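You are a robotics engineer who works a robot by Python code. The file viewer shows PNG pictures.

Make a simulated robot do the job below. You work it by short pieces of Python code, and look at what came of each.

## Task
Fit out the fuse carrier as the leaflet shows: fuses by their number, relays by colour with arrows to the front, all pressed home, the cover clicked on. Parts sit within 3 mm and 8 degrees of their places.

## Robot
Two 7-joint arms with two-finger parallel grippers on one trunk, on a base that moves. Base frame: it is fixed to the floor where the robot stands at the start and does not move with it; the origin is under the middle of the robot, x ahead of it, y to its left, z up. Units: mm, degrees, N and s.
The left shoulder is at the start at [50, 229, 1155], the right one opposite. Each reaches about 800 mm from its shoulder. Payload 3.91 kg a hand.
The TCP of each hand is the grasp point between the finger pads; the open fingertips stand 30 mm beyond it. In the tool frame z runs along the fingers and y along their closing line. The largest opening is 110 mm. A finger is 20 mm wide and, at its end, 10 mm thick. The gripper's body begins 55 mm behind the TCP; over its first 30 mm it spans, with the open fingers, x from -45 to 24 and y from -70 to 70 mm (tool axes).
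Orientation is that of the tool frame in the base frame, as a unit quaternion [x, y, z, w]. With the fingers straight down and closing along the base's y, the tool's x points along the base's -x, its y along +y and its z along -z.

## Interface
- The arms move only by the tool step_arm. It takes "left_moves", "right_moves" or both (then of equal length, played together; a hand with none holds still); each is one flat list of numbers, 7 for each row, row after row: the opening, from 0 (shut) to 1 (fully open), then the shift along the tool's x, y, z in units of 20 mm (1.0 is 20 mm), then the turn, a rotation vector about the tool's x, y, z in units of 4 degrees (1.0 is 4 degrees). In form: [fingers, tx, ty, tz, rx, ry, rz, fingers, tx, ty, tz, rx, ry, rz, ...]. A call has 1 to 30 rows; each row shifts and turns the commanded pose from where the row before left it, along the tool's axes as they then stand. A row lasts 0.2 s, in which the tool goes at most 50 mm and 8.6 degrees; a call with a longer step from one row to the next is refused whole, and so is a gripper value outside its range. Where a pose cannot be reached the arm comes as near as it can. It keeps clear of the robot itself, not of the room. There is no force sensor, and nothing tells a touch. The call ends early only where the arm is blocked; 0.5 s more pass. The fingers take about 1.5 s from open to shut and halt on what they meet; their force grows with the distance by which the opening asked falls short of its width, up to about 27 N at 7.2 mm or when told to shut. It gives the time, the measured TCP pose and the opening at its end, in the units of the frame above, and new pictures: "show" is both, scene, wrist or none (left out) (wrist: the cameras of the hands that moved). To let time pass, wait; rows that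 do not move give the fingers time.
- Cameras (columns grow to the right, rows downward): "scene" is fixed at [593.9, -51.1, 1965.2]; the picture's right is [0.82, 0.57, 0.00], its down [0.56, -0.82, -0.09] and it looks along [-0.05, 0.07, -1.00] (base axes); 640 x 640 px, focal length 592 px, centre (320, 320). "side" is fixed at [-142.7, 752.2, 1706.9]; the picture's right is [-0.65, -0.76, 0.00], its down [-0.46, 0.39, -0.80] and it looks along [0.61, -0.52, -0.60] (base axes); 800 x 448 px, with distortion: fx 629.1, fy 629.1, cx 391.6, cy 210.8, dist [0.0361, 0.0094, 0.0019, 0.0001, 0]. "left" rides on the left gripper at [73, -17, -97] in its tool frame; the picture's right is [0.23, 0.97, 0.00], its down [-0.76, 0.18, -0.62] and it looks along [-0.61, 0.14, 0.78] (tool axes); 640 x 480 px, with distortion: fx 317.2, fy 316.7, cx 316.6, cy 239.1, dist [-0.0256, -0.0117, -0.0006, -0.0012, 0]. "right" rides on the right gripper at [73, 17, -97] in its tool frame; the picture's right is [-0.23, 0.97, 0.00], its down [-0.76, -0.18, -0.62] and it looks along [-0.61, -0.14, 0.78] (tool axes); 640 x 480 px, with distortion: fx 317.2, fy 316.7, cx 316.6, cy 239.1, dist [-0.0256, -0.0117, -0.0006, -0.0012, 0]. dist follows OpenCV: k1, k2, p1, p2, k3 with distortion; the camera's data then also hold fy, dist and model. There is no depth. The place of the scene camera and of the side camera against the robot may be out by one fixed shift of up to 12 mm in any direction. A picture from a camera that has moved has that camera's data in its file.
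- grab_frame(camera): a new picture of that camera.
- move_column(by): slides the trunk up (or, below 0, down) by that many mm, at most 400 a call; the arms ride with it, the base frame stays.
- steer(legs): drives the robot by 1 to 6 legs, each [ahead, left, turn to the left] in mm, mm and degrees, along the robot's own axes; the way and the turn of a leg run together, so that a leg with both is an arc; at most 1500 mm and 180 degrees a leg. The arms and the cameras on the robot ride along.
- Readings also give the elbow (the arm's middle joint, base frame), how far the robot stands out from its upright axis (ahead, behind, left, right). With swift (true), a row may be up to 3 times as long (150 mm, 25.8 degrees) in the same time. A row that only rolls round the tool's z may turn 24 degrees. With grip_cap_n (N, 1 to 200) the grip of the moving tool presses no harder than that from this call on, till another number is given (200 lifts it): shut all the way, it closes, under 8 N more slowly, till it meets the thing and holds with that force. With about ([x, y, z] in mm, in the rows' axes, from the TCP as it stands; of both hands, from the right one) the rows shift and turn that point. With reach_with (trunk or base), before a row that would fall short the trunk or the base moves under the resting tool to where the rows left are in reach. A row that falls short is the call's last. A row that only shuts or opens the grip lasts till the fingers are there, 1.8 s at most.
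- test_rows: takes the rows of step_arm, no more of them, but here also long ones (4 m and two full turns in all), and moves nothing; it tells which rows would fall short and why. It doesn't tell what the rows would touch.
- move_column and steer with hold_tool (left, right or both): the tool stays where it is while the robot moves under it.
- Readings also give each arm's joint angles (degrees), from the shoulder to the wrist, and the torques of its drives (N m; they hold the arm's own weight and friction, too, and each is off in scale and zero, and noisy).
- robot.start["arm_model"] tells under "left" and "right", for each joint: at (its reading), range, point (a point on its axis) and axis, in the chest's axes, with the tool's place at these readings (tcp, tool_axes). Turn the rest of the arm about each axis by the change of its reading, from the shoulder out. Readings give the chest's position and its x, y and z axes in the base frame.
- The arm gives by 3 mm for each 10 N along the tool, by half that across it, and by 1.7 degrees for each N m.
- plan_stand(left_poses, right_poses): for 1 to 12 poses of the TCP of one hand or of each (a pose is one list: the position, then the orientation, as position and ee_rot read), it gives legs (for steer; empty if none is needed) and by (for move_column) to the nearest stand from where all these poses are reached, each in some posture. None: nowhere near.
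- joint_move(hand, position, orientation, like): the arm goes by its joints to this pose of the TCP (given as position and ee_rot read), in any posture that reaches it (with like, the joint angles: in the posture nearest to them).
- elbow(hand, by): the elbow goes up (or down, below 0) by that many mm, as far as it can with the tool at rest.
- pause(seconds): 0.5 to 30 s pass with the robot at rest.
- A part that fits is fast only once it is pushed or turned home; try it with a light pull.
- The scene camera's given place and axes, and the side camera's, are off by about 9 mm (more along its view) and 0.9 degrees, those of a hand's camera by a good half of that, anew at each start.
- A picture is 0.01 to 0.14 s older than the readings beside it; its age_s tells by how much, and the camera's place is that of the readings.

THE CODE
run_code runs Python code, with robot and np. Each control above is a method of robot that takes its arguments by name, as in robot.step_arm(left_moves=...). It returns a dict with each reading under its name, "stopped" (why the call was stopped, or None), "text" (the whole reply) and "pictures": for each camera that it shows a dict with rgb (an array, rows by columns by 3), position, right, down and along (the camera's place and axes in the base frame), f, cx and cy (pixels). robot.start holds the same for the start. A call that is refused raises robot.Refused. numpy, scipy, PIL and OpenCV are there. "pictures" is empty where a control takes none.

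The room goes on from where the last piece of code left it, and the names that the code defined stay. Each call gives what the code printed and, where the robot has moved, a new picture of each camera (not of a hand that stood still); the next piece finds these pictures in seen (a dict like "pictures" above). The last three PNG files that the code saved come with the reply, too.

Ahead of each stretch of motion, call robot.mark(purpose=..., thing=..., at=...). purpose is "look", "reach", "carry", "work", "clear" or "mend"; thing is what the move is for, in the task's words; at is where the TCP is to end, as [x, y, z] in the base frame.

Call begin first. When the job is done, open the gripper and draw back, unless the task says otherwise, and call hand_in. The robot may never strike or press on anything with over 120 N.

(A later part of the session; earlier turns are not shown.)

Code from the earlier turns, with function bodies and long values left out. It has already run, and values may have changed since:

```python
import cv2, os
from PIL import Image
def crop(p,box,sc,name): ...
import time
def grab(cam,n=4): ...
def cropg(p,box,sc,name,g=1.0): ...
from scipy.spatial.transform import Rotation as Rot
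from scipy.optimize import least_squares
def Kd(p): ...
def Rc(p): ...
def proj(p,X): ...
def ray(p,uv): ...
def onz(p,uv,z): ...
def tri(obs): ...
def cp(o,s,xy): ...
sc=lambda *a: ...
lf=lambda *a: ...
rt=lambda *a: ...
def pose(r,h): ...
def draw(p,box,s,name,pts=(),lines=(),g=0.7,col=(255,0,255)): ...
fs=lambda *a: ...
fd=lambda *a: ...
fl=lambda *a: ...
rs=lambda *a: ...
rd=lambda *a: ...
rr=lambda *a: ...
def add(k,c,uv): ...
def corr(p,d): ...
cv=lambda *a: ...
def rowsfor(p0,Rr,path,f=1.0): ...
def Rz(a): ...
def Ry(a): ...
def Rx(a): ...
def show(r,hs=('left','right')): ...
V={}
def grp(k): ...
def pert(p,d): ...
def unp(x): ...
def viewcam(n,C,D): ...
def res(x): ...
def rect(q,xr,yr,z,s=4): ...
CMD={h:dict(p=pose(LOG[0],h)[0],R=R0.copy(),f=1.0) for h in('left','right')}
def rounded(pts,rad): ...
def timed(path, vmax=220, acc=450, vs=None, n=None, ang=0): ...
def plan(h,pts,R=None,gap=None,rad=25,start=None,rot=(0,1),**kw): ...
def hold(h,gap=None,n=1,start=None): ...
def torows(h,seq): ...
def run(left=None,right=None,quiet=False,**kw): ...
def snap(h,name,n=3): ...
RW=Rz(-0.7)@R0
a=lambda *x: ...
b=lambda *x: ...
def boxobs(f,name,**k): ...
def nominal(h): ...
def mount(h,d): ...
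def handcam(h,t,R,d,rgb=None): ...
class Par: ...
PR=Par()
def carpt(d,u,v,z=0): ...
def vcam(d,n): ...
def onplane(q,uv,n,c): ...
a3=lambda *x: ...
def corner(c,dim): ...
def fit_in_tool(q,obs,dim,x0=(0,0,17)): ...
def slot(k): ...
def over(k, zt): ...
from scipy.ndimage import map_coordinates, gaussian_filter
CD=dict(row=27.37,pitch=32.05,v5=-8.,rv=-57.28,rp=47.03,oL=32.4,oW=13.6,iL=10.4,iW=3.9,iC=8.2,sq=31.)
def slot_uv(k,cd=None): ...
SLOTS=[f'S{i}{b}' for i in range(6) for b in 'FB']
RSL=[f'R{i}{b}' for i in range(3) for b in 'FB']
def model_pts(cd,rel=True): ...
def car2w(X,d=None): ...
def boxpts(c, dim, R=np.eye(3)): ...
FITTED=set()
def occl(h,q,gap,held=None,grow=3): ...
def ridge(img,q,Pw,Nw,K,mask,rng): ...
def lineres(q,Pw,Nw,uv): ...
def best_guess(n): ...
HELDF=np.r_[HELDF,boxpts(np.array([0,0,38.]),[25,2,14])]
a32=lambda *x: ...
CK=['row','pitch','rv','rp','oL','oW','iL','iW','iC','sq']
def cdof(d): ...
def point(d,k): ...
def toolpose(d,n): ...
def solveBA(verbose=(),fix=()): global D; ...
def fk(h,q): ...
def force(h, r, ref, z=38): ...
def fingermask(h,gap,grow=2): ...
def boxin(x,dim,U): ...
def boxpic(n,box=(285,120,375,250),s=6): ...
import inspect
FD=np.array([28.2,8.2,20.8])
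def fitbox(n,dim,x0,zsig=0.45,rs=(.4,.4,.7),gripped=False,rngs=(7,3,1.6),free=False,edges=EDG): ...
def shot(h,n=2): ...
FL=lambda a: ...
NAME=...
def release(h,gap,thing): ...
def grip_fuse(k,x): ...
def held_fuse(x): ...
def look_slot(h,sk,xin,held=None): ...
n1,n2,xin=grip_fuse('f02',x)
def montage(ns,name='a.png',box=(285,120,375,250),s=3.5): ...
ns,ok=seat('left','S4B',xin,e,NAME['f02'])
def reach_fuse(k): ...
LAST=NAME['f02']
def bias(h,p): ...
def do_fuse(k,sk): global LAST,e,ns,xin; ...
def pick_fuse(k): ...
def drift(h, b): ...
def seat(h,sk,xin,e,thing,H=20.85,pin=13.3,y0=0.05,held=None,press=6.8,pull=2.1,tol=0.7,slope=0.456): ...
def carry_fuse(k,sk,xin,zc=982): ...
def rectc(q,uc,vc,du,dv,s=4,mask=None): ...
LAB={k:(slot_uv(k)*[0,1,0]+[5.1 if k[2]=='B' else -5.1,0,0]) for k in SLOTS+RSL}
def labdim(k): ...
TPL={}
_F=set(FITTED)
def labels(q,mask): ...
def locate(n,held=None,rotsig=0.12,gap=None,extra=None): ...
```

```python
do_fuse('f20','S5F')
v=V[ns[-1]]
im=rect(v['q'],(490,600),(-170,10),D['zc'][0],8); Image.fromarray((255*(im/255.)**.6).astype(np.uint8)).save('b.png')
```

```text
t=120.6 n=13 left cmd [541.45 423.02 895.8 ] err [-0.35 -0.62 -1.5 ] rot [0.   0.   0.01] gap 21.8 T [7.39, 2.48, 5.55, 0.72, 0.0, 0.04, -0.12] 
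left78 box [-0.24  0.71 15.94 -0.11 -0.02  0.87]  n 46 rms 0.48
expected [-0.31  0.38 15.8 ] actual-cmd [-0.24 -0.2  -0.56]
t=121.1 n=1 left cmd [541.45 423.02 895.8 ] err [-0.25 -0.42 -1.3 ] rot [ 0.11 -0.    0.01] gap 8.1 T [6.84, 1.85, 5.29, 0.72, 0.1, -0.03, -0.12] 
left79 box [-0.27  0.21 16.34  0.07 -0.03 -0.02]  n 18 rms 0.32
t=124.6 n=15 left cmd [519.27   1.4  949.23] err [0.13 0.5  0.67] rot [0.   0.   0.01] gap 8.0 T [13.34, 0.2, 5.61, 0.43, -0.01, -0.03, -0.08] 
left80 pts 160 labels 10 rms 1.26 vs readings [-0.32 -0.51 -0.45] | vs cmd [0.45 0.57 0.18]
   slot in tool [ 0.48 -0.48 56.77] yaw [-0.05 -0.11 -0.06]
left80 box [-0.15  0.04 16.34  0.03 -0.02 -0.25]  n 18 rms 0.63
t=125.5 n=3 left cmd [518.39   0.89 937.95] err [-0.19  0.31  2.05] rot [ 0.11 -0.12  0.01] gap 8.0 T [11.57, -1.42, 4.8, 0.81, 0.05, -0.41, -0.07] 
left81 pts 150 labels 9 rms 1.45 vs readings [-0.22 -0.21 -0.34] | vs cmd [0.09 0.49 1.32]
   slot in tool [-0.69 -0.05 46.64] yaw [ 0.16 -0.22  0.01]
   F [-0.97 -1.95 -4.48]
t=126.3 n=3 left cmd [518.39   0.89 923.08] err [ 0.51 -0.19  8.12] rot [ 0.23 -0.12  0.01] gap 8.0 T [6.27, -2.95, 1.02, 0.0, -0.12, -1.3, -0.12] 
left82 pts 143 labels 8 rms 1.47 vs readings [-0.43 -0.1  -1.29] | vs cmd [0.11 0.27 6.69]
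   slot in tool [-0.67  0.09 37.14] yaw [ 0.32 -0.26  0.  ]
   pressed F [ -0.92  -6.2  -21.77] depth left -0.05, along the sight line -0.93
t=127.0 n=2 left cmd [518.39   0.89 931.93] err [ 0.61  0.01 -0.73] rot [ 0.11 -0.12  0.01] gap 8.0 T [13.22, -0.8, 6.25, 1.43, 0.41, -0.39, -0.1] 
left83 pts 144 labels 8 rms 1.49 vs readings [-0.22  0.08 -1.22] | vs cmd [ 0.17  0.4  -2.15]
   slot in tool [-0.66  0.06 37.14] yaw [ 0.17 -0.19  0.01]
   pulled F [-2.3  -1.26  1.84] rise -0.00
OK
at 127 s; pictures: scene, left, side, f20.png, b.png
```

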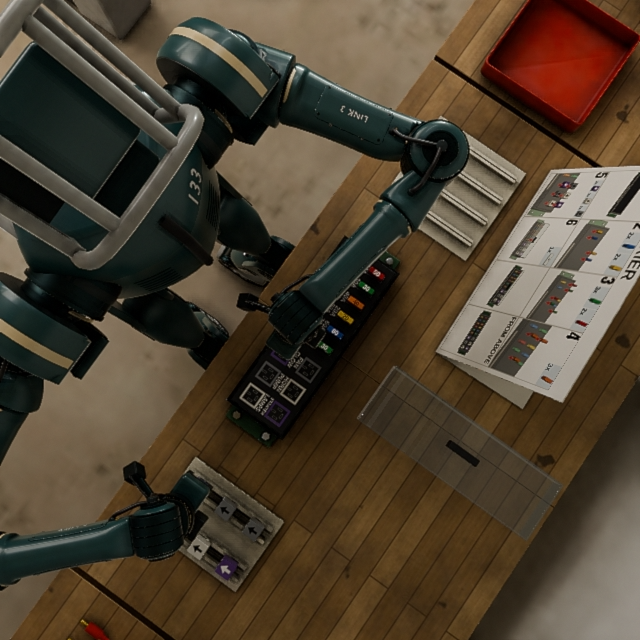

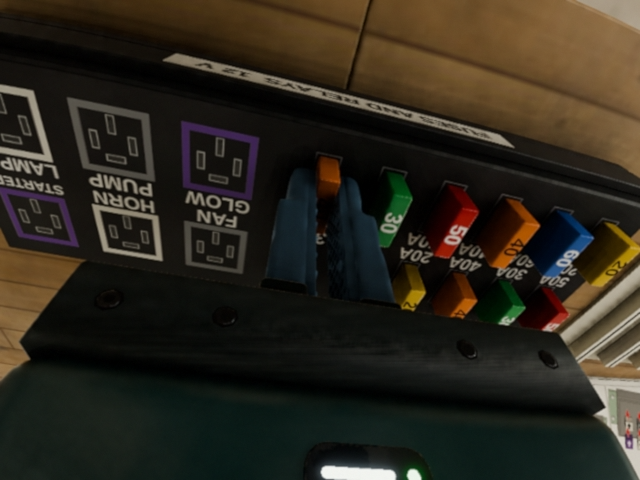

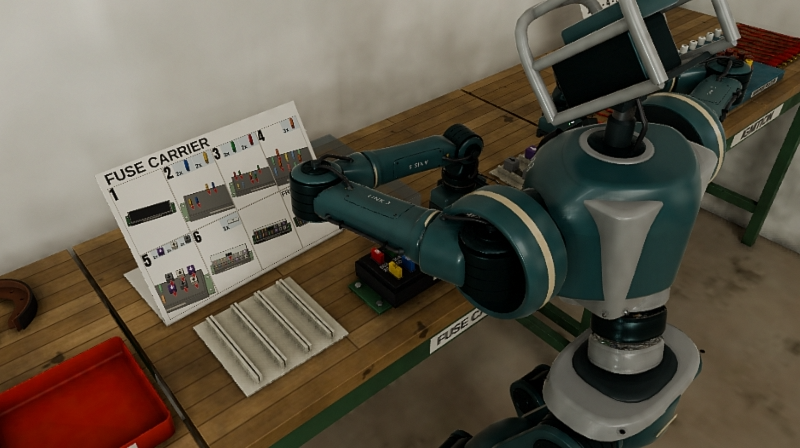

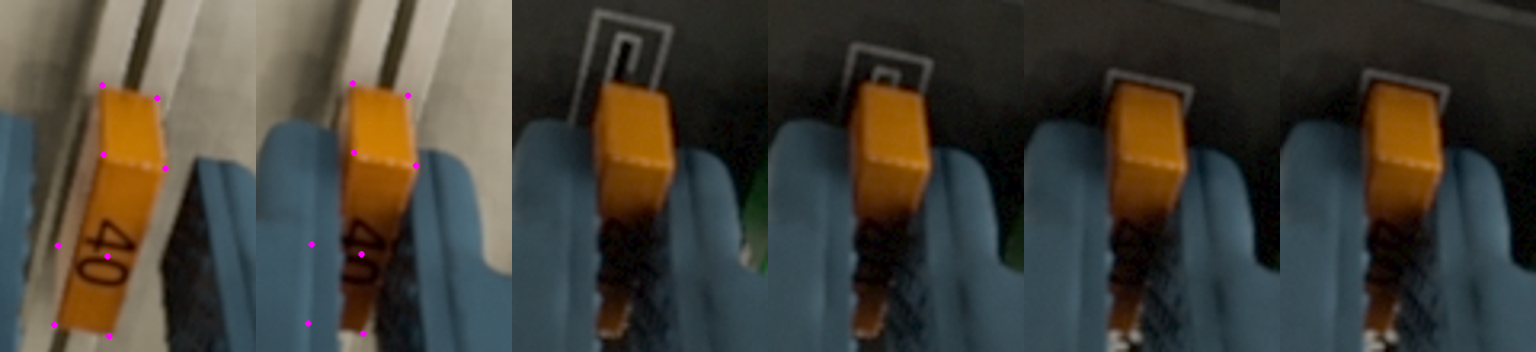

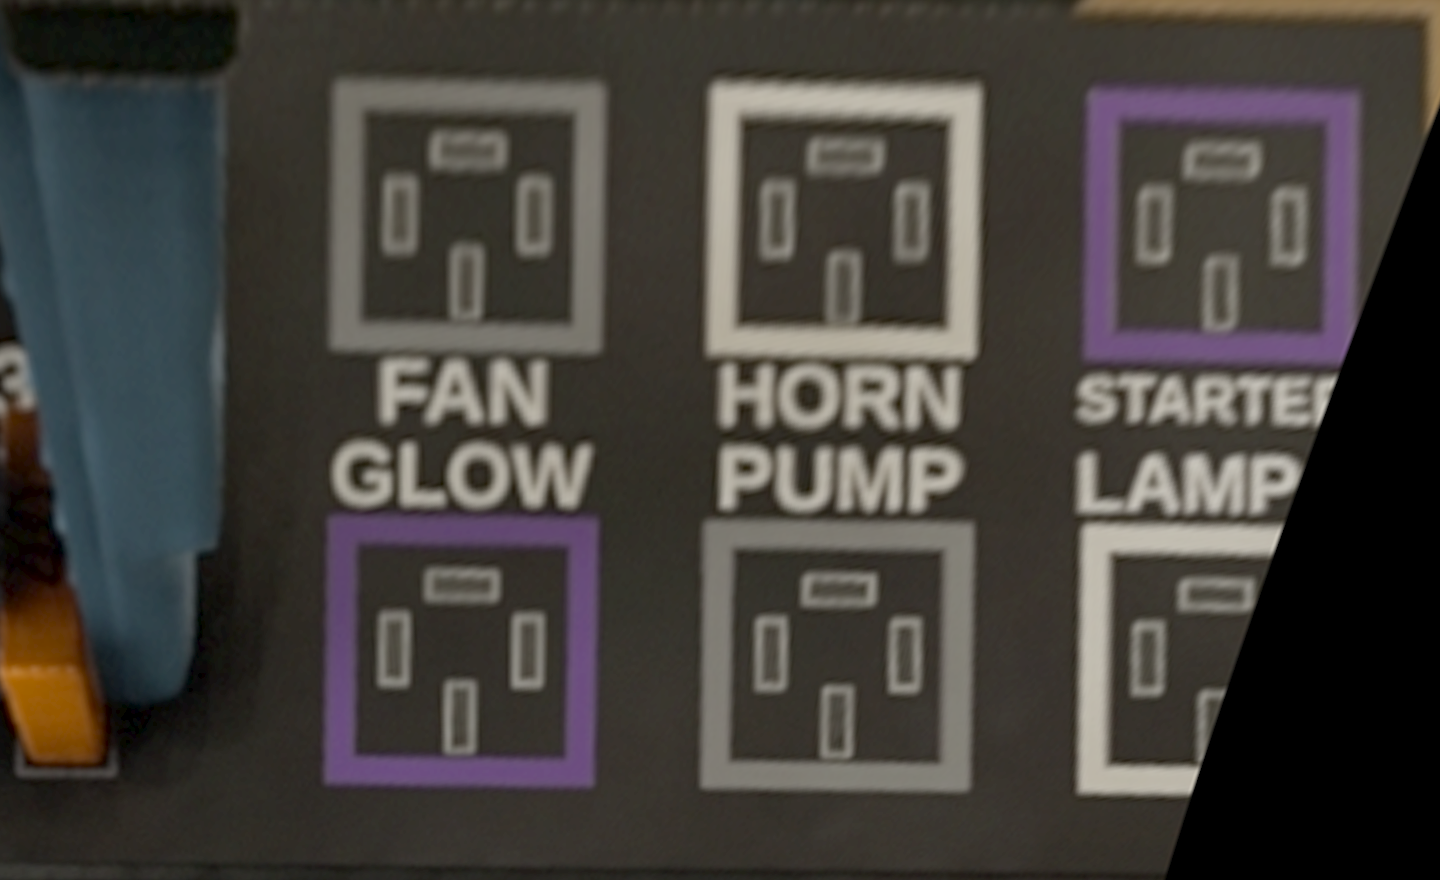

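```python
CD.update(pC=8.35,pL=8.5,pW=3.25,sq=30.0)
def model_pts(cd,rel=True):
    P=[];N=[];K=[]
    def rectpts(c,L,W,nL,nW,k,skip=None,m=1.3):
        for s in(-1,1):
            for t in (np.linspace(-L/2+m,L/2-m,nL) if nL>1 else [0]): P.append(c+[t,s*W/2,0]); N.append([0,s,0]); K.append(k)
            if skip==s: continue
            for t in (np.linspace(-W/2+m,W/2-m,nW) if nW>1 else [0]): P.append(c+[s*L/2,t,0]); N.append([s,0,0]); K.append(k)
    for k in SLOTS:
        c=slot_uv(k,cd); rectpts(c,cd['oL'],cd['oW'],10,7,k,skip=(1 if k[2]=='F' else -1),m=2)
        for s in(-1,1): rectpts(c+[s*cd['iC'],0,0],cd['iL'],cd['iW'],3,1,k,m=2.5)
    for k in RSL:
        c=slot_uv(k,cd); rectpts(c,cd['sq'],cd['sq'],8,8,k,skip=(1 if k[2]=='F' else -1),m=4)
        for s in(-1,1): rectpts(c+[0,s*cd['pC'],0],cd['pL'],cd['pW'],3,1,'p'+k,m=2.2)
        rectpts(c+[-cd['pC'],0,0],cd['pL'],cd['pW'],3,1,'p'+k,m=2.2,skip=-1)
        rectpts(c+[cd['pC'],0,0],cd['pW'],cd['pL'],1,3,'p'+k,m=2.2)
    return np.array(P),np.array(N,float),np.array(K)
src=inspect.getsource if False else None
def ridge(img,q,Pw,Nw,K,mask,rng):
    uv=proj(q,Pw); z=(Pw-q['position'])@q['along']; c=(Pw-q['position'])@Rc(q)
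    ok=(z>30)&(np.hypot(c[:,0],c[:,1])/z<1.25)&(uv[:,0]>6)&(uv[:,0]<634)&(uv[:,1]>6)&(uv[:,1]<474)
    idx=np.where(ok)[0]; idx=idx[mask[uv[idx,1].astype(int),uv[idx,0].astype(int)]==0]
    out=[]; Tw=np.cross(Nw,[0,0,1.])
    for i in idx:
        wide=K[i][0]=='R'; off=2.6 if wide else 1.0
        t=np.arange(-rng-off,rng+off+.01,0.1)
        X=(Pw[i]+np.outer(t,Nw[i]))[None]+np.array([-.7,0,.7])[:,None,None]*Tw[i]; u=proj(q,X.reshape(-1,3))
        if wide and mask[np.clip(u[:,1].astype(int),0,479),np.clip(u[:,0].astype(int),0,639)].any(): continue
        pr=map_coordinates(img,u[:,::-1].T,order=1,mode='nearest').reshape(3,-1).mean(0); n=int(round(off/0.1))
        if wide:
            gr=np.gradient(pr); m=18; sc=np.full(len(pr),-1e9); sc[m:-m]=(gr[:-2*m]-gr[2*m:])*6; sc=gaussian_filter(sc[n:-n],2)
        else: sc=pr[n:-n]-0.5*(pr[:-2*n]+pr[2*n:])
        j=np.argmax(sc)
        if 0<j<len(sc)-1 and sc[j]>3.0:
            dj=0.5*(sc[j-1]-sc[j+1])/(sc[j-1]-2*sc[j]+sc[j+1]-1e-9)
            out.append((i,proj(q,Pw[i]+Nw[i]*(t[n+j]+0.1*dj))[0]))
    return np.array([o[0] for o in out],int),np.array([o[1] for o in out]).reshape(-1,2)
for v in V.values(): v.pop('lines',None)
_F=set(FITTED); _T=dict(TPL); TPL.clear()
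VF=[('left13',{'S1F'}),('left16',{'S1F'}),('left5',set()),('left47',{'S1F','S4B','S0F','S3B','S1B','S4F'}),('left49',{'S1F','S4B','S0F','S3B','S1B','S4F'}),('left40',{'S1F','S4B','S0F','S3B','S1B'}),('left80',_F-{'S5F'}),('left21',{'S1F','S4B'}),('right1',set()),('right0',set()),('left0',set()),('left1',set())]
def relocate():
    for n,fit in VF:
        FITTED.clear(); FITTED.update(fit); locate(n,HELDF if n[-1] not in '01' or len(n)>6 or n in('left21','left40','left80') else None,rotsig=.2)
relocate()
CK+=['pC','pL','pW']; PR.v['cd']=np.array([CD[k] for k in CK]); PR.prior['cd']=(PR.v['cd'].copy(),np.full(len(CK),.5))
_P0,MN,MK=model_pts(CD); _c0=np.array([CD[k] for k in CK]); _J=np.stack([model_pts({**CD,k:CD[k]+1})[0]-_P0 for k in CK],-1)
t=time.time(); sd=solveBA(('left','right','car','cd','zc','zf','zr','zt','r00')); print(time.time()-t)
FITTED.clear(); FITTED.update(_F)
```

```text
left13 pts 552 labels 0 rms 0.47 vs readings [ 0.53 -0.8  -0.56] | vs cmd [-0.28 -0.62 -0.66]
left16 pts 511 labels 0 rms 0.52 vs readings [-0.13 -0.85 -0.29] | vs cmd [-0.01 -0.09  6.33]
left5 pts 417 labels 0 rms 0.42 vs readings [ 0.13 -0.59 -0.17] | vs cmd [-0.01  2.29 -2.56]
left47 pts 413 labels 0 rms 0.51 vs readings [ 0.37 -1.47 -0.41] | vs cmd [-0.47 -0.91 -0.81]
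left49 pts 377 labels 0 rms 0.57 vs readings [-0.36 -0.76 -1.49] | vs cmd [-0.07 -0.71  5.34]
left40 pts 496 labels 0 rms 0.44 vs readings [ 0.43 -0.45 -0.66] | vs cmd [-2.27 -2.43  0.59]
left80 pts 339 labels 0 rms 0.50 vs readings [-0.19 -0.78 -0.53] | vs cmd [0.57 0.31 0.1 ]
left21 pts 328 labels 0 rms 0.41 vs readings [-0.55 -0.51 -0.61] | vs cmd [-0.4  -0.19 -0.36]
right1 pts 767 labels 0 rms 0.49 vs readings [ 0.67  0.18 -0.4 ] | vs cmd [ 0.67  0.18 -0.4 ]
right0 pts 275 labels 0 rms 0.46 vs readings [0.88 0.33 0.27] | vs cmd [0.88 0.33 0.27]
left0 pts 357 labels 0 rms 0.50 vs readings [-0.32  0.08  0.81] | vs cmd [-0.32  0.08  0.81]
left1 pts 123 labels 0 rms 0.48 vs readings [ 0.45  0.34 -0.77] | vs cmd [ 0.45  0.34 -0.77]
rms 0.5478540848139921
left [-1.93  0.84 -2.96 -0.58  0.07 -0.04] +- [0.15 0.14 0.32 0.04 0.04 0.05]
right [-6.23 -0.83  8.18  0.73  0.06  0.11] +- [0.23 0.22 0.29 0.09 0.08 0.07]
zf [879.69] +- [0.5]
zr [883.55] +- [0.6]
zc [893.24] +- [0.37]
zt [841.77] +- [0.56]
car [546.31   9.52  -0.69] +- [0.26 0.19 0.05]
r00 [ 531.95 -331.51] +- [0.45 0.44]
cd [ 27.04  32.03 -57.1   47.    31.74  11.82   9.91   3.2    8.13  30.08   8.3    8.2    3.02] +- [0.03 0.03 0.05 0.05 0.04 0.02 0.03 0.02 0.02 0.03 0.01 0.03 0.02]
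34.56070303916931
at 127 s; pictures: none, as the robot has not moved
```

```python
LAB={k:(slot_uv(k)*[0,1,0]+[5.1 if k[2]=='B' else -5.1,0,0]) for k in SLOTS+RSL}
TPL.clear(); fits=dict(VF)
for n in('left13','left47','left80','left40','left21','left16','left49','right1'):
    FITTED.clear(); FITTED.update(fits[n]); v=V[n]; h=v['cam']; q=vcam(D,n); m=occl(h,q,v['r'][h+'_finger_gap'],HELDF if h=='left' else None,grow=1)
    for k,c in LAB.items():
        if k in TPL: continue
        im,ok=rectc(q,c[0],c[1],*labdim(k),mask=m)
        if ok.all(): TPL[k]=im; print(k,n,end='; ')
FITTED.clear(); FITTED.update(_F); print()
locate('left83',HELDF); locate('left71',HELDF)
def overlay(n,box,s,name,keys):
    q=V[n]['q']; L=[]
    for k in keys:
        dm=[28.4,8.4,21.0] if k[0]=='S' else [27.2,27.2,RH]
        X=car2w(boxpts(slot_uv(k),dm))
        if np.all((X-q['position'])@q['along']>20): L.append(proj(q,X[[1,3,7,5,1]]))
    draw(V[n]['p'],box,s,name,lines=L,g=.65,col=(255,255,255))
overlay('left83',(360,150,640,340),5.5,'a.png',SLOTS)
overlay('left71',(100,0,640,260),2.9,'b.png',SLOTS)
```

```text
S0B left13; S1B left13; S2F left13; S2B left13; S3F left13; S3B left13; S4F left13; S4B left13; S5F left13; S5B left13; R0F left13; R0B left13; R1F left13; R1B left13; R2F left80; R2B left80; S1F right1; 
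left83 pts 298 labels 8 rms 0.36 vs readings [-0.16  0.42 -0.77] | vs cmd [ 0.24  0.74 -1.7 ]
left71 pts 24 labels 10 rms 0.26 vs readings [-0.67 -0.34 -0.55] | vs cmd [-0.23  0.77 -2.98]
at 127 s; pictures: a.png, b.png
```

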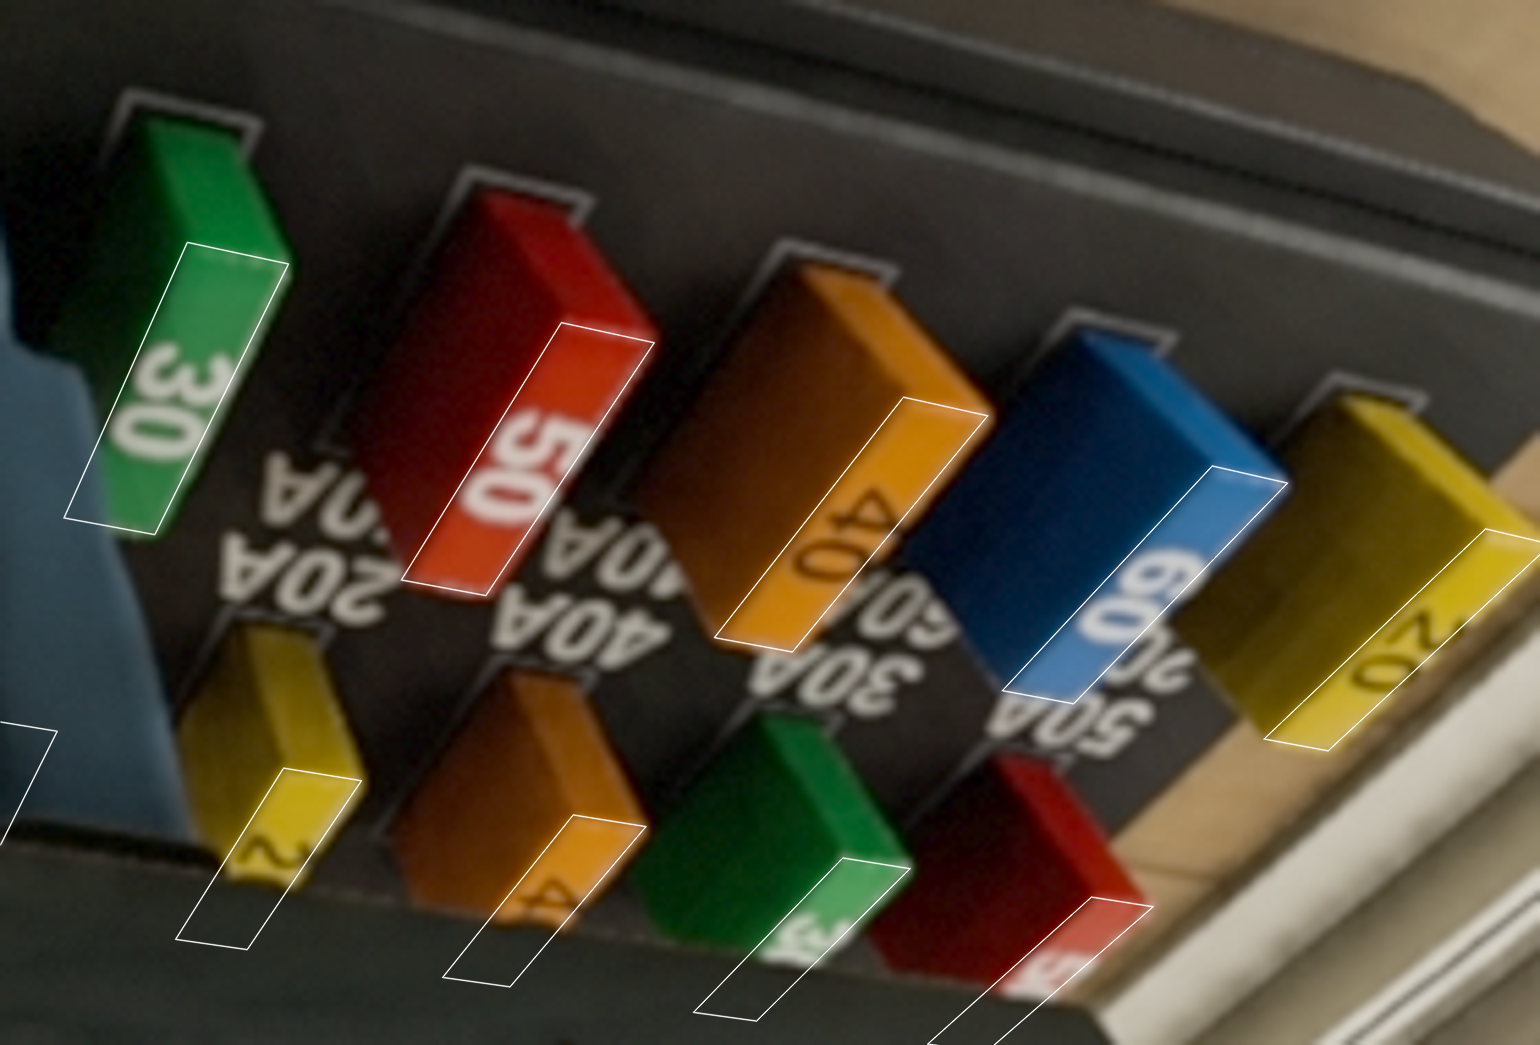

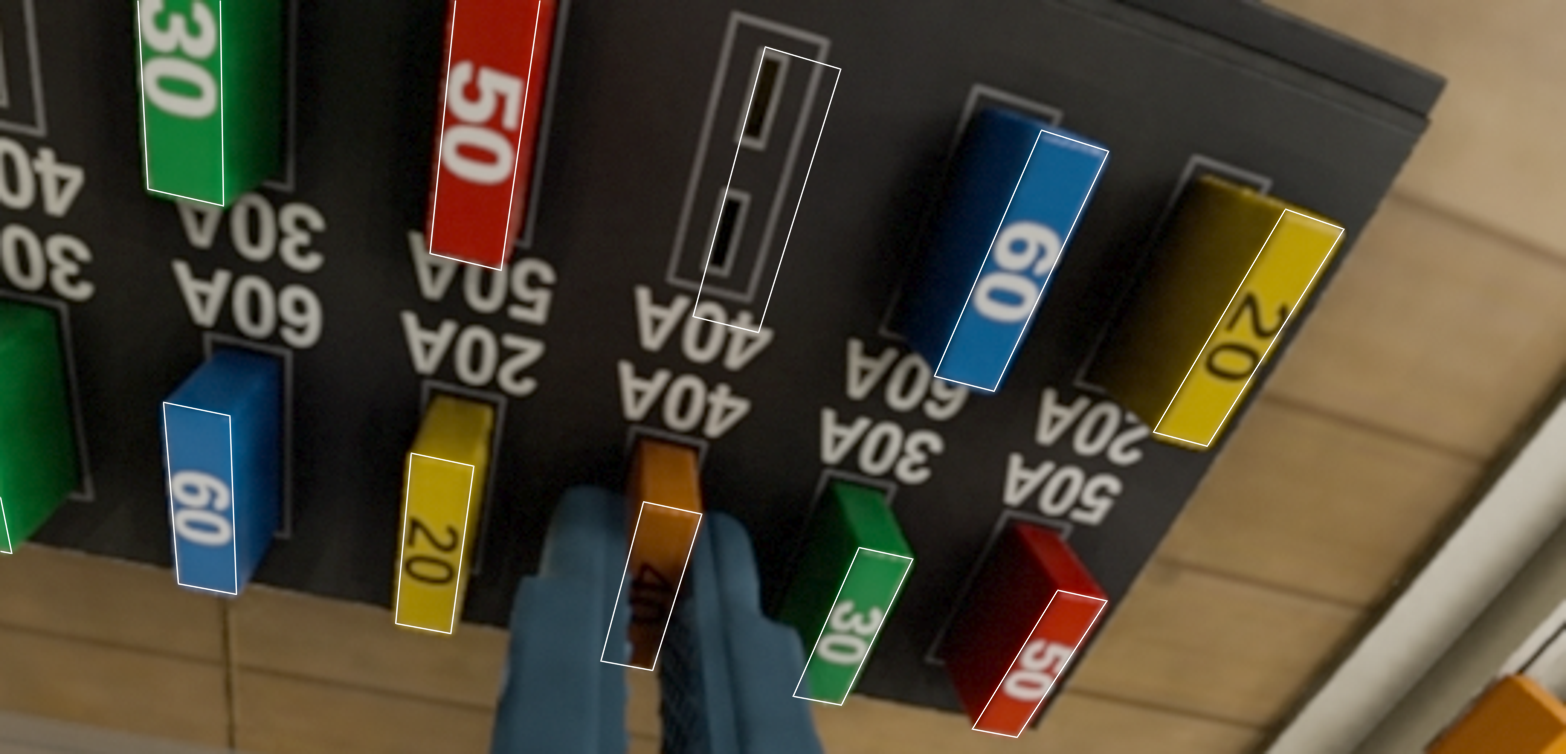

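```python
RD=np.array([27.0,27.0,24.1]); RH=24.3
NAME.update(r00='purple relay',r12='purple relay',r10='white relay',r11='white relay',r01='grey relay',r02='grey relay')
release('left',22,LAST)
n=shot('right'); T=point(D,'r00'); t,R=best_guess(n); e=R.T@(T-t); print(e,t-CMD['right']['p'])
x=fitbox(n,RD,e,rs=(.4,.4,1.5))
b=T-R@x[:3]-CMD['right']['p']; print('actual-cmd',b)
g=T+[0,0,16]-b
c=CMD['left']['p']; park=np.array([510,295,995.])
sl=plan('left',[[c[0],c[1],985],park],rad=[(28,50)],vs=((14,90),(0,100)))
sr=plan('right',[g+[0,0,35],g],rad=15,gap=41,vmax=90,vs=((0,90),(14,45)))
sr=hold('right',n=len(sl)-len(sr))+sr
robot.mark(purpose='reach',thing='purple relay',at=FL(T+[0,0,16]))
r=run(left=sl,right=sr)
n1=shot('right'); t,R=best_guess(n1); e=R.T@(T-t); print(e)
x=fitbox(n1,RD,e,rs=(.4,.4,1.5)); print('actual-cmd',T-R@x[:3]-CMD['right']['p'])
Image.fromarray(np.hstack([boxpic(k,(260,90,410,270),5) for k in(n,n1)])).save('a.png')
```

```text
[-0.28  2.52 74.68] [-0.23 -0.72 -0.18]
right3 box [ 1.02  2.72 74.17  0.25  0.14 -0.66]  n 47 rms 0.33
actual-cmd [ 1.07 -0.94 -0.69]
t=130.1 n=10 left cmd [510. 295. 995.] err [-0.1 -2.2 -2.7] rot [-0.   -0.11  0.01] gap 21.8 T [7.61, -1.29, 4.53, -1.03, -0.12, 0.06, -0.17] 
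t=130.1 n=10 right cmd [ 530.89 -330.57  900.24] err [-2.19  0.87 -0.84] rot [-0.   -0.11  0.13] gap 41.0 T [6.35, 3.76, 6.26, 1.06, -0.11, -0.3, 0.04] 
[-2.73 -1.16 15.94]
right4 box [-0.22 -1.91 15.15  0.12 -0.02  0.79]  n 58 rms 0.40
actual-cmd [ 0.85  1.   -1.54]
at 130 s; pictures: scene, right, left, side, a.png
```

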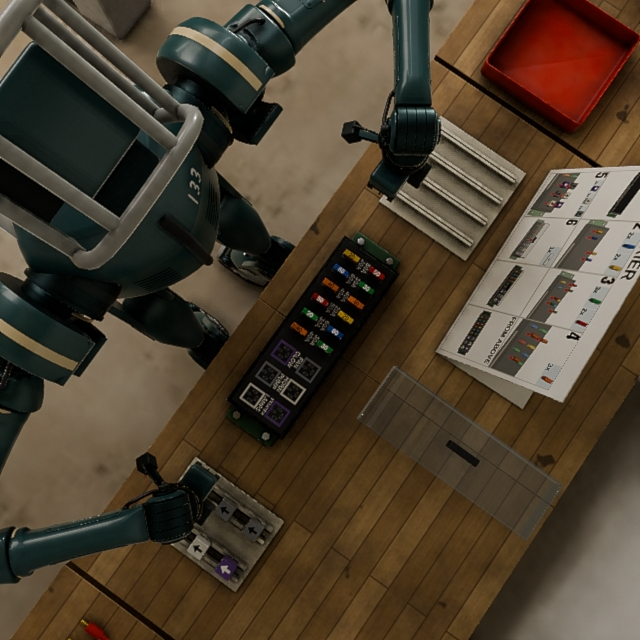

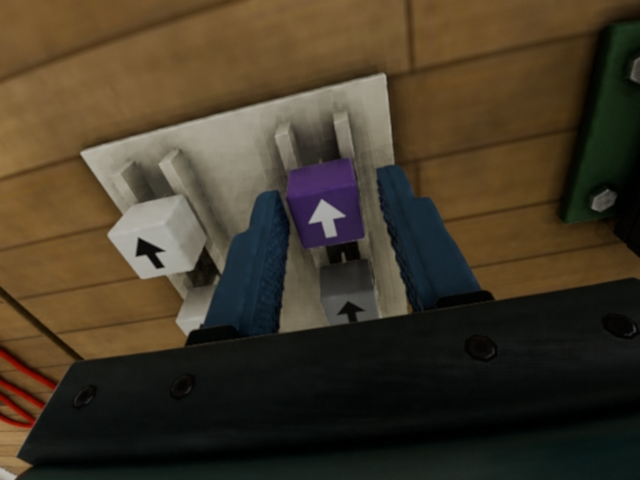

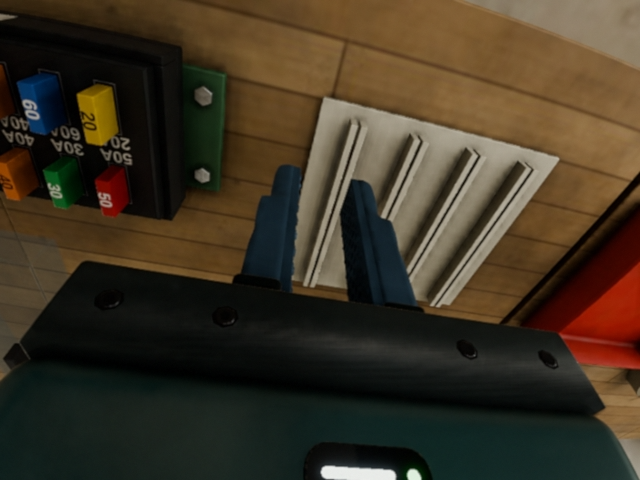

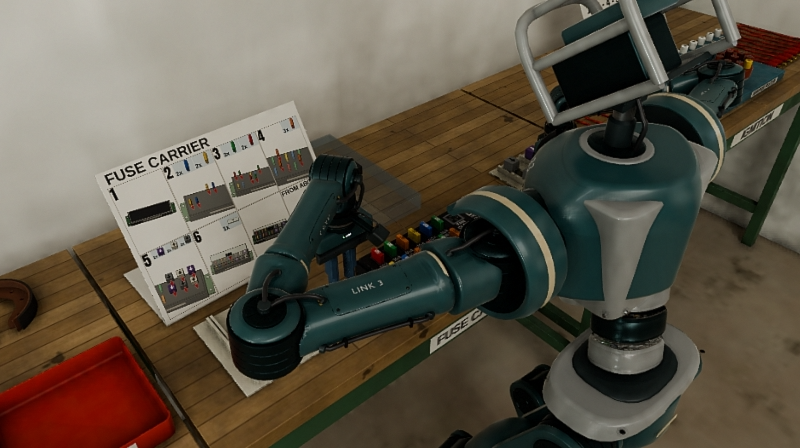

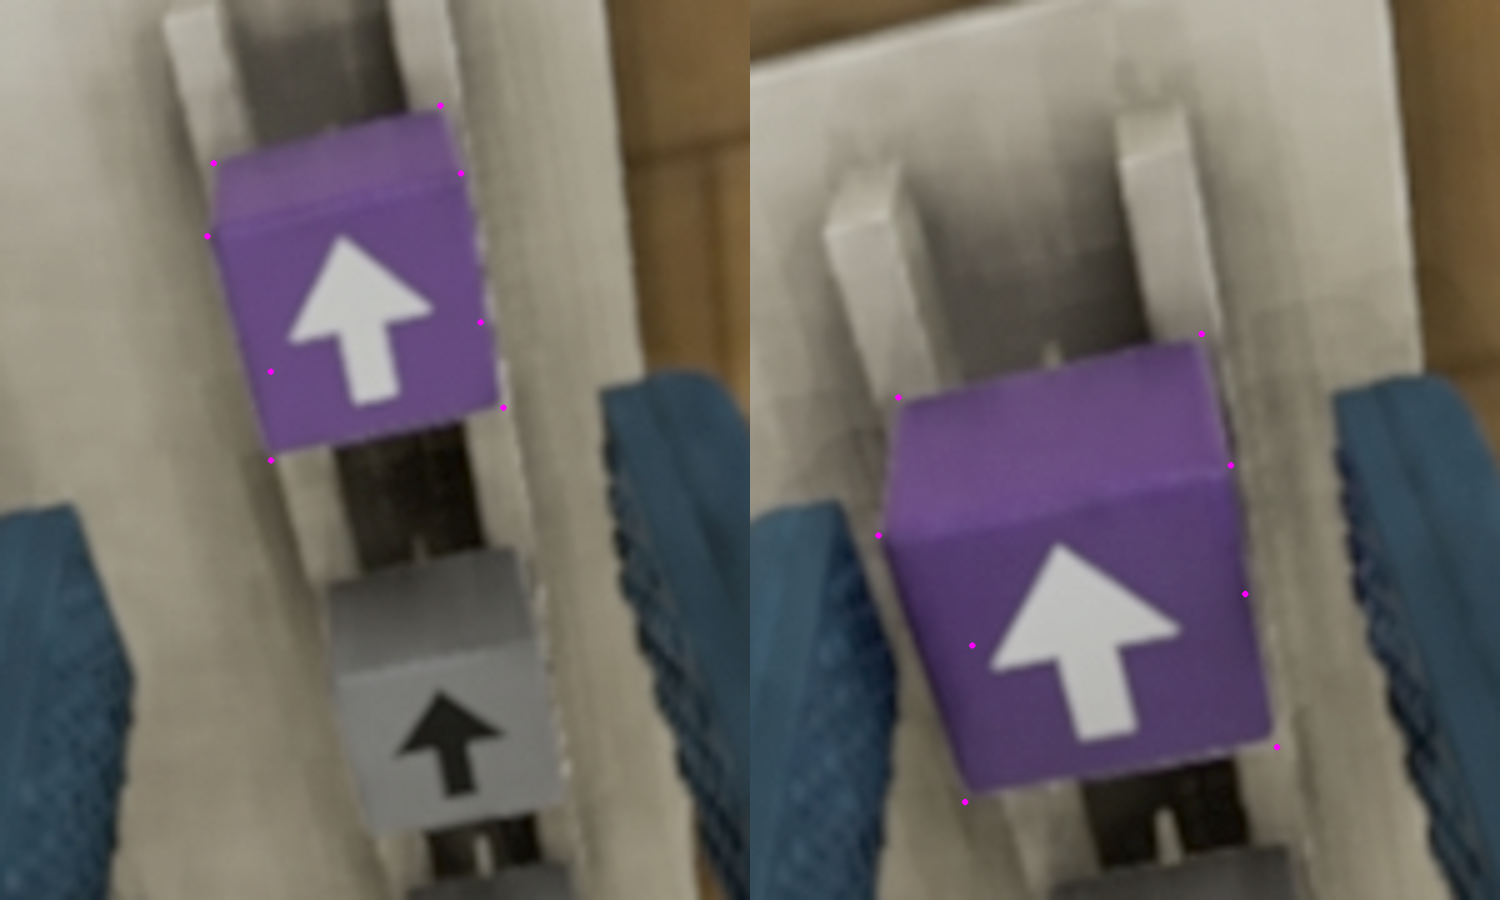

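```python
r=run(right=hold('right',gap=0)); n2=shot('right',3)
t,R=best_guess(n2); print(R.T@(T-t))
x2=fitbox(n2,RD,np.r_[x[0],0,x[2]],gripped=True,rs=(.4,.4,1.5),rngs=(4,2.5,1.6))
q=handcam('right',t,R,D['right'])
draw(V[n2]['p'],(70,60,430,340),4.2,'a.png',g=1.0)
draw(V[n2]['p'],(540,0,640,240),4.2,'b.png',g=.7)
```

```text
t=130.8 n=1 right cmd [ 530.89 -330.57  900.24] err [-0.89  1.07 -0.54] rot [-0.12 -0.11  0.01] gap 26.6 T [6.51, 1.84, 6.28, 1.5, 0.21, -0.62, 0.05] 
[-2.08 -1.11 15.83]
right5 box [-0.15 -0.15 15.18 -0.1  -0.08  1.15]  n 36 rms 0.43
at 131 s; pictures: scene, right, side, a.png, b.png
```

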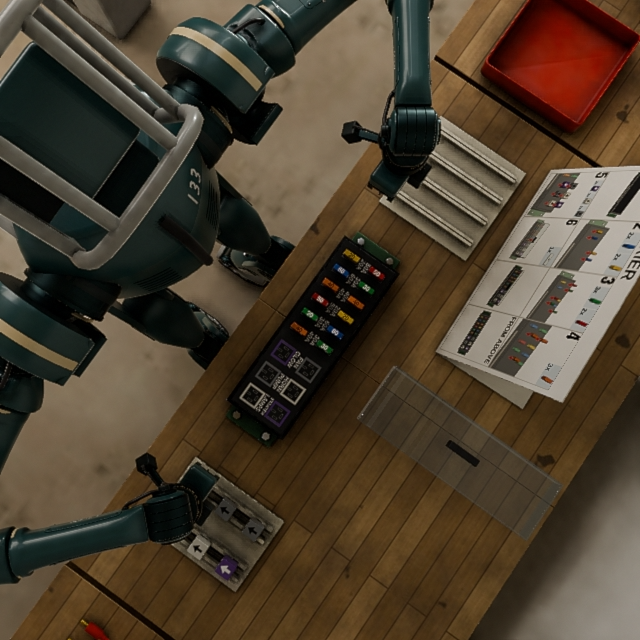

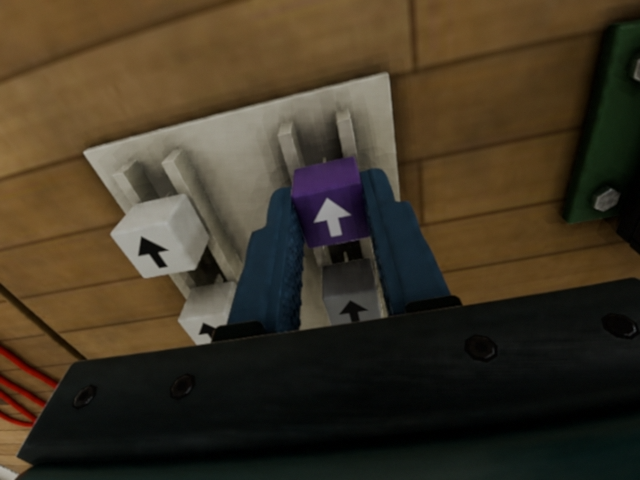

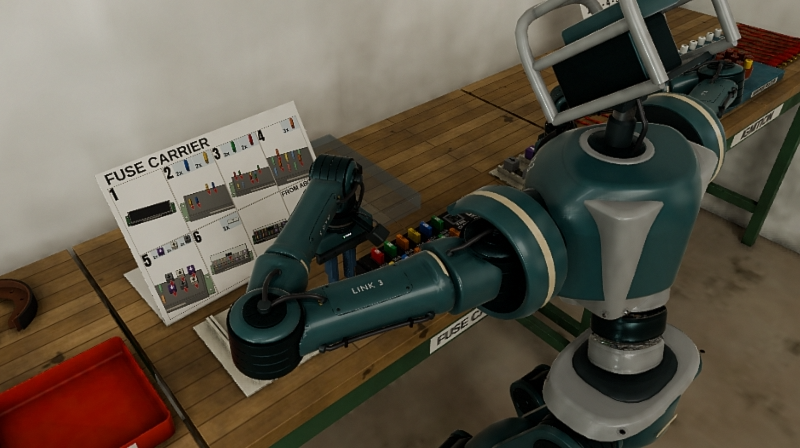

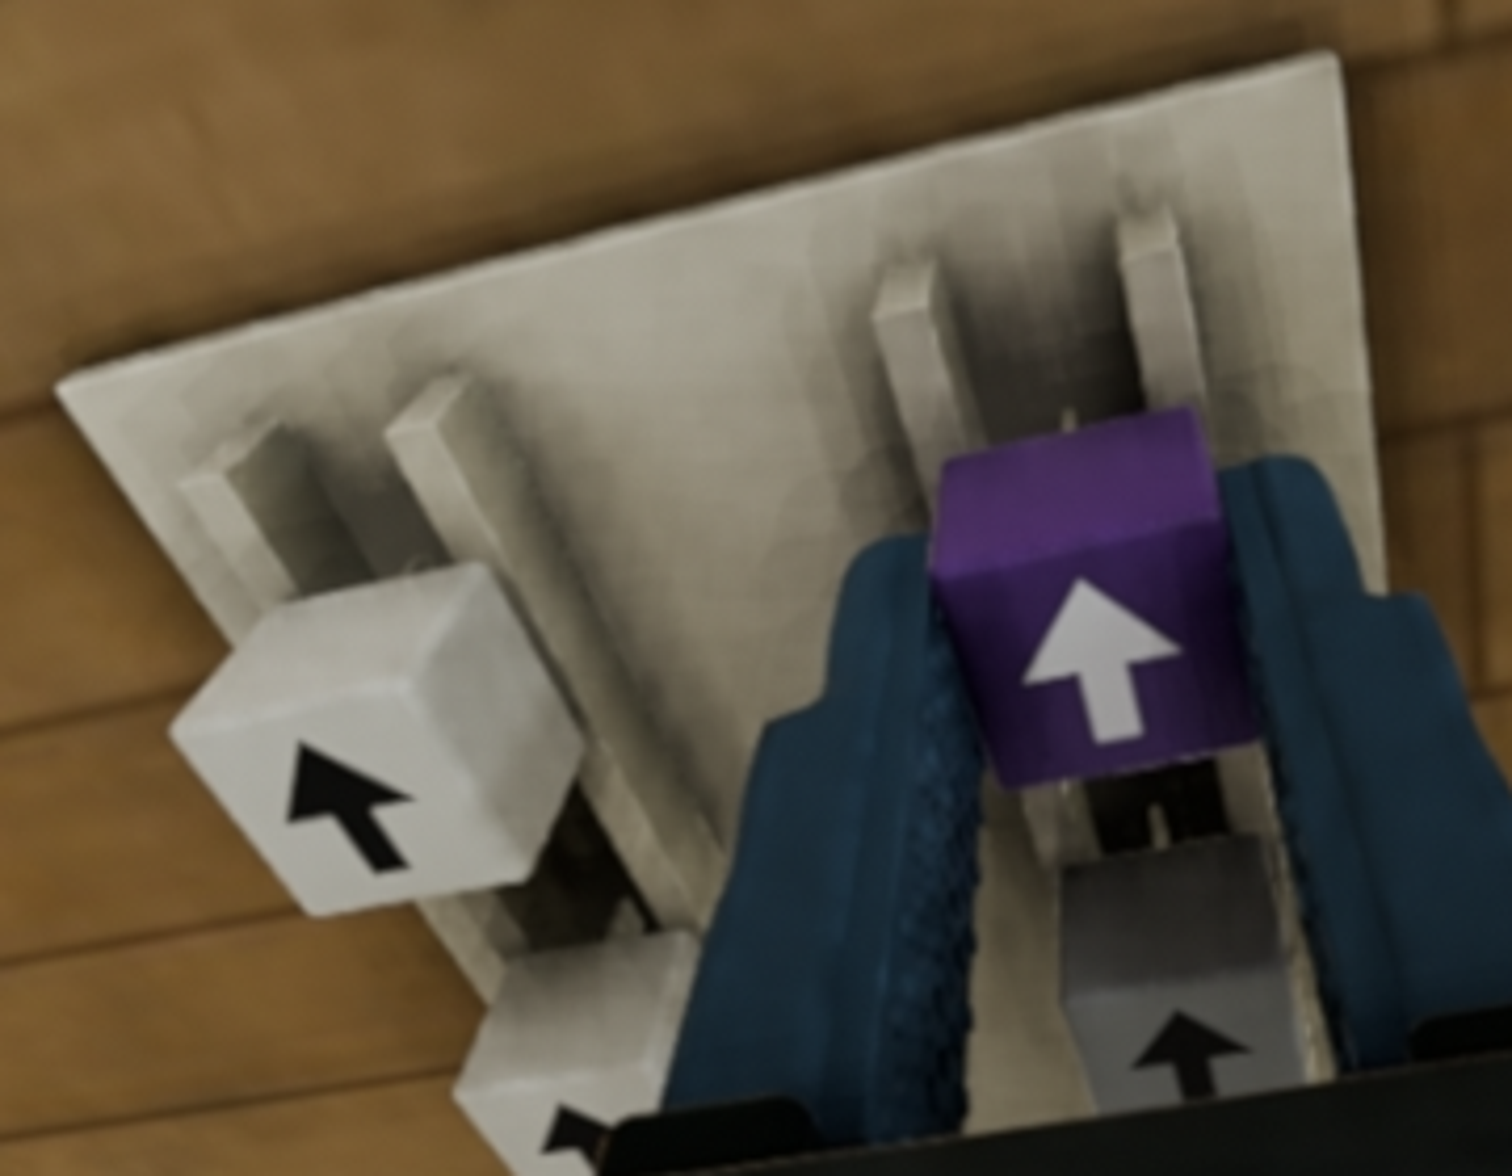

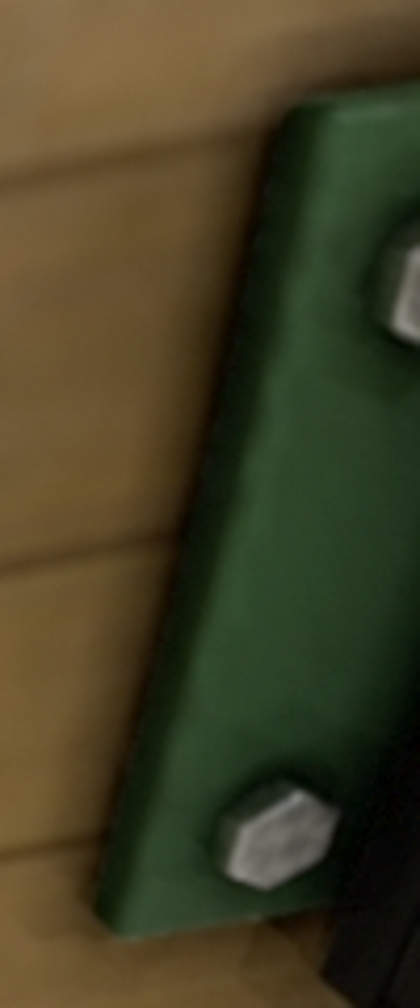

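```python
a5=lambda *x:cp((70,60),4.2,x)
o=dict(uNL=a5(1337,54),uNR=a5(55,388),sRB=cp((540,0),4.2,(285,843)))
o.update(boxobs(a5,'r10',tNR=(169,735),tNL=(408,683),tFL=(522,882),tFR=(314,918),bNR=(266,610),bNL=(484,561),bFL=(585,748)))
o.update(boxobs(a5,'r01',bNR=(1060,869),bNL=(1265,835),tNR=(1062,1000),tNL=(1288,965)))
o.update(boxobs(a5,'r11',tNR=(453,1097),bNR=(509,958),bNL=(690,929)))
V['right5']['obs']=o
sd=solveBA(('right','zr','zt','zc','rdim','ryaw','r00','r10','r01','eright5','eright2','eright1','eright0'))
t,R=toolpose(D,'right5'); e=R.T@(point(D,'r00')-t); print('relay by geometry',e, 'actual-cmd',t-CMD['right']['p'])
fitbox('right5',RD,np.r_[e[0],0,e[2]],gripped=True,rs=(.4,.4,1.5),rngs=(4,2.5,1.6),zsig=.02)
fitbox('right4',RD,np.r_[e[0],-1.9,e[2]],rs=(.4,.4,1.5),rngs=(4,2.5,1.6),zsig=.02,free=True)
t2,R2=toolpose(D,'right2'); fitbox('right2',RD,R2.T@(point(D,'r00')-t2),rs=(.4,.4,1.5),rngs=(4,2.5,1.6),zsig=.02,free=True)
qR=handcam('right',np.zeros(3),np.eye(3),D['right'])
print('arrow',onplane(qR,[a5(1081,576),a5(1021,686),a5(1185,650),a5(1096,746),a5(1145,737)],[0,0,1],e[2]))
print('pin tip',onplane(qR,[a5(1068,408)],[0,1,0],0))
```

```text
rms 0.5490810372434606
right [-6.18 -0.83  8.15  0.73  0.04  0.11] +- [0.22 0.22 0.28 0.08 0.08 0.06]
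zr [883.1] +- [0.52]
zc [893.22] +- [0.36]
zt [841.49] +- [0.53]
rdim [27.   26.93 23.74] +- [0.16 0.15 0.21]
ryaw [-1.37] +- [0.22]
r00 [ 531.87 -331.64] +- [0.41 0.36]
r01 [ 591.71 -332.37] +- [0.53 0.36]
r10 [ 530.93 -411.2 ] +- [0.45 0.51]
eright0 [ 0.57  0.84  0.46  0.03 -0.03 -0.  ] +- [0.39 0.39 0.4  0.07 0.08 0.07]
eright1 [ 0.52  0.66  0.05  0.05  0.01 -0.09] +- [0.32 0.26 0.29 0.07 0.08 0.06]
eright2 [-0.24  0.1   0.28  0.   -0.01 -0.02] +- [0.36 0.35 0.39 0.09 0.09 0.08]
eright5 [ 0.64 -0.13  0.63 -0.03  0.01  0.01] +- [0.35 0.34 0.35 0.09 0.09 0.08]
relay by geometry [-1.35 -1.11 16.9 ] actual-cmd [-0.38  0.12 -0.24]
right5 box [-1.2  -0.31 16.9  -0.09  0.17  1.67]  n 35 rms 0.55
right4 box [-1.19 -2.1  16.9   0.06  0.06  0.76] [27.85 27.6  23.38] n 58 rms 0.35
right2 box [ 1.5   2.81 75.27  0.14  0.02 -0.26] [29.84 27.35 16.35] n 50 rms 0.29
arrow [[  8.74  -0.    16.9 ]
 [ -1.96  -8.32  16.9 ]
 [ -1.54   7.97  16.9 ]
 [-10.9   -2.7   16.9 ]
 [-10.94   2.33  16.9 ]]
pin tip [[10.93  0.   50.14]]
at 131 s; pictures: none, as the robot has not moved
```

```python
RD=np.array([27.8,27.7,23.6]); RPIN=10.8; RH=24.4
def bias(h,p): return np.array([0.2,-0.3,-0.4])
def held_relay(x): return np.r_[boxpts(np.array([x[0],0,x[2]]),[29,29,25]),boxpts(np.array([x[0],0,40.]),[24,19,13])]
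def carry_relay(k,sk,xin,zc=986):
    h='right'; c=CMD[h]['p']; home=xin[2]+RH
    hv=slot(sk)-RW@np.array([xin[0],RY0,0])+[0,0,home+RPIN+5.5]-bias(h,slot(sk))
    robot.mark(purpose='carry',thing=NAME[k],at=FL(slot(sk)+[0,0,home]))
    r=run(right=plan(h,[[c[0],c[1],zc],[hv[0],hv[1],zc],hv],rad=[(52,45),(30,16)],vs=((16,80),(8,40))))
    return look_slot(h,sk,xin,held_relay(xin))
RY0=-0.15
xin=np.array([-1.15,-0.15,16.9]); LAST=NAME['r00']
n3,e=carry_relay('r00','R0F',xin)
fitbox('right5',RD,xin.copy(),gripped=True,rs=(.4,.4,1.5),rngs=(4,2.5,1.6),zsig=.05); fitbox(n3,RD,xin.copy(),gripped=True,rs=(.4,.4,1.5),rngs=(4,2.5,1.6),zsig=.05)
draw(V[n3]['p'],(270,110,400,260),7,'a.png',g=.65)
```

```text
t=133.5 n=12 right cmd [517.25 -46.77 951.22] err [ 1.45  2.67 -0.52] rot [-0.   -0.11  0.13] gap 26.6 T [11.16, 1.75, 6.68, 0.5, -0.16, -0.39, -0.01] 
right6 pts 204 labels 6 rms 0.32 vs readings [ 0.61 -0.17  0.05] | vs cmd [ 1.38  2.07 -0.87]
   slot in tool [-0.05 -2.49 57.13] yaw [-0.04  0.07  0.23]
right5 box [-1.19 -0.2  16.9  -0.05  0.    0.45]  n 35 rms 0.38
right6 box [-1.3   0.15 16.9  -0.05  0.06 -0.31]  n 35 rms 0.20
at 134 s; pictures: scene, right, side, a.png
```

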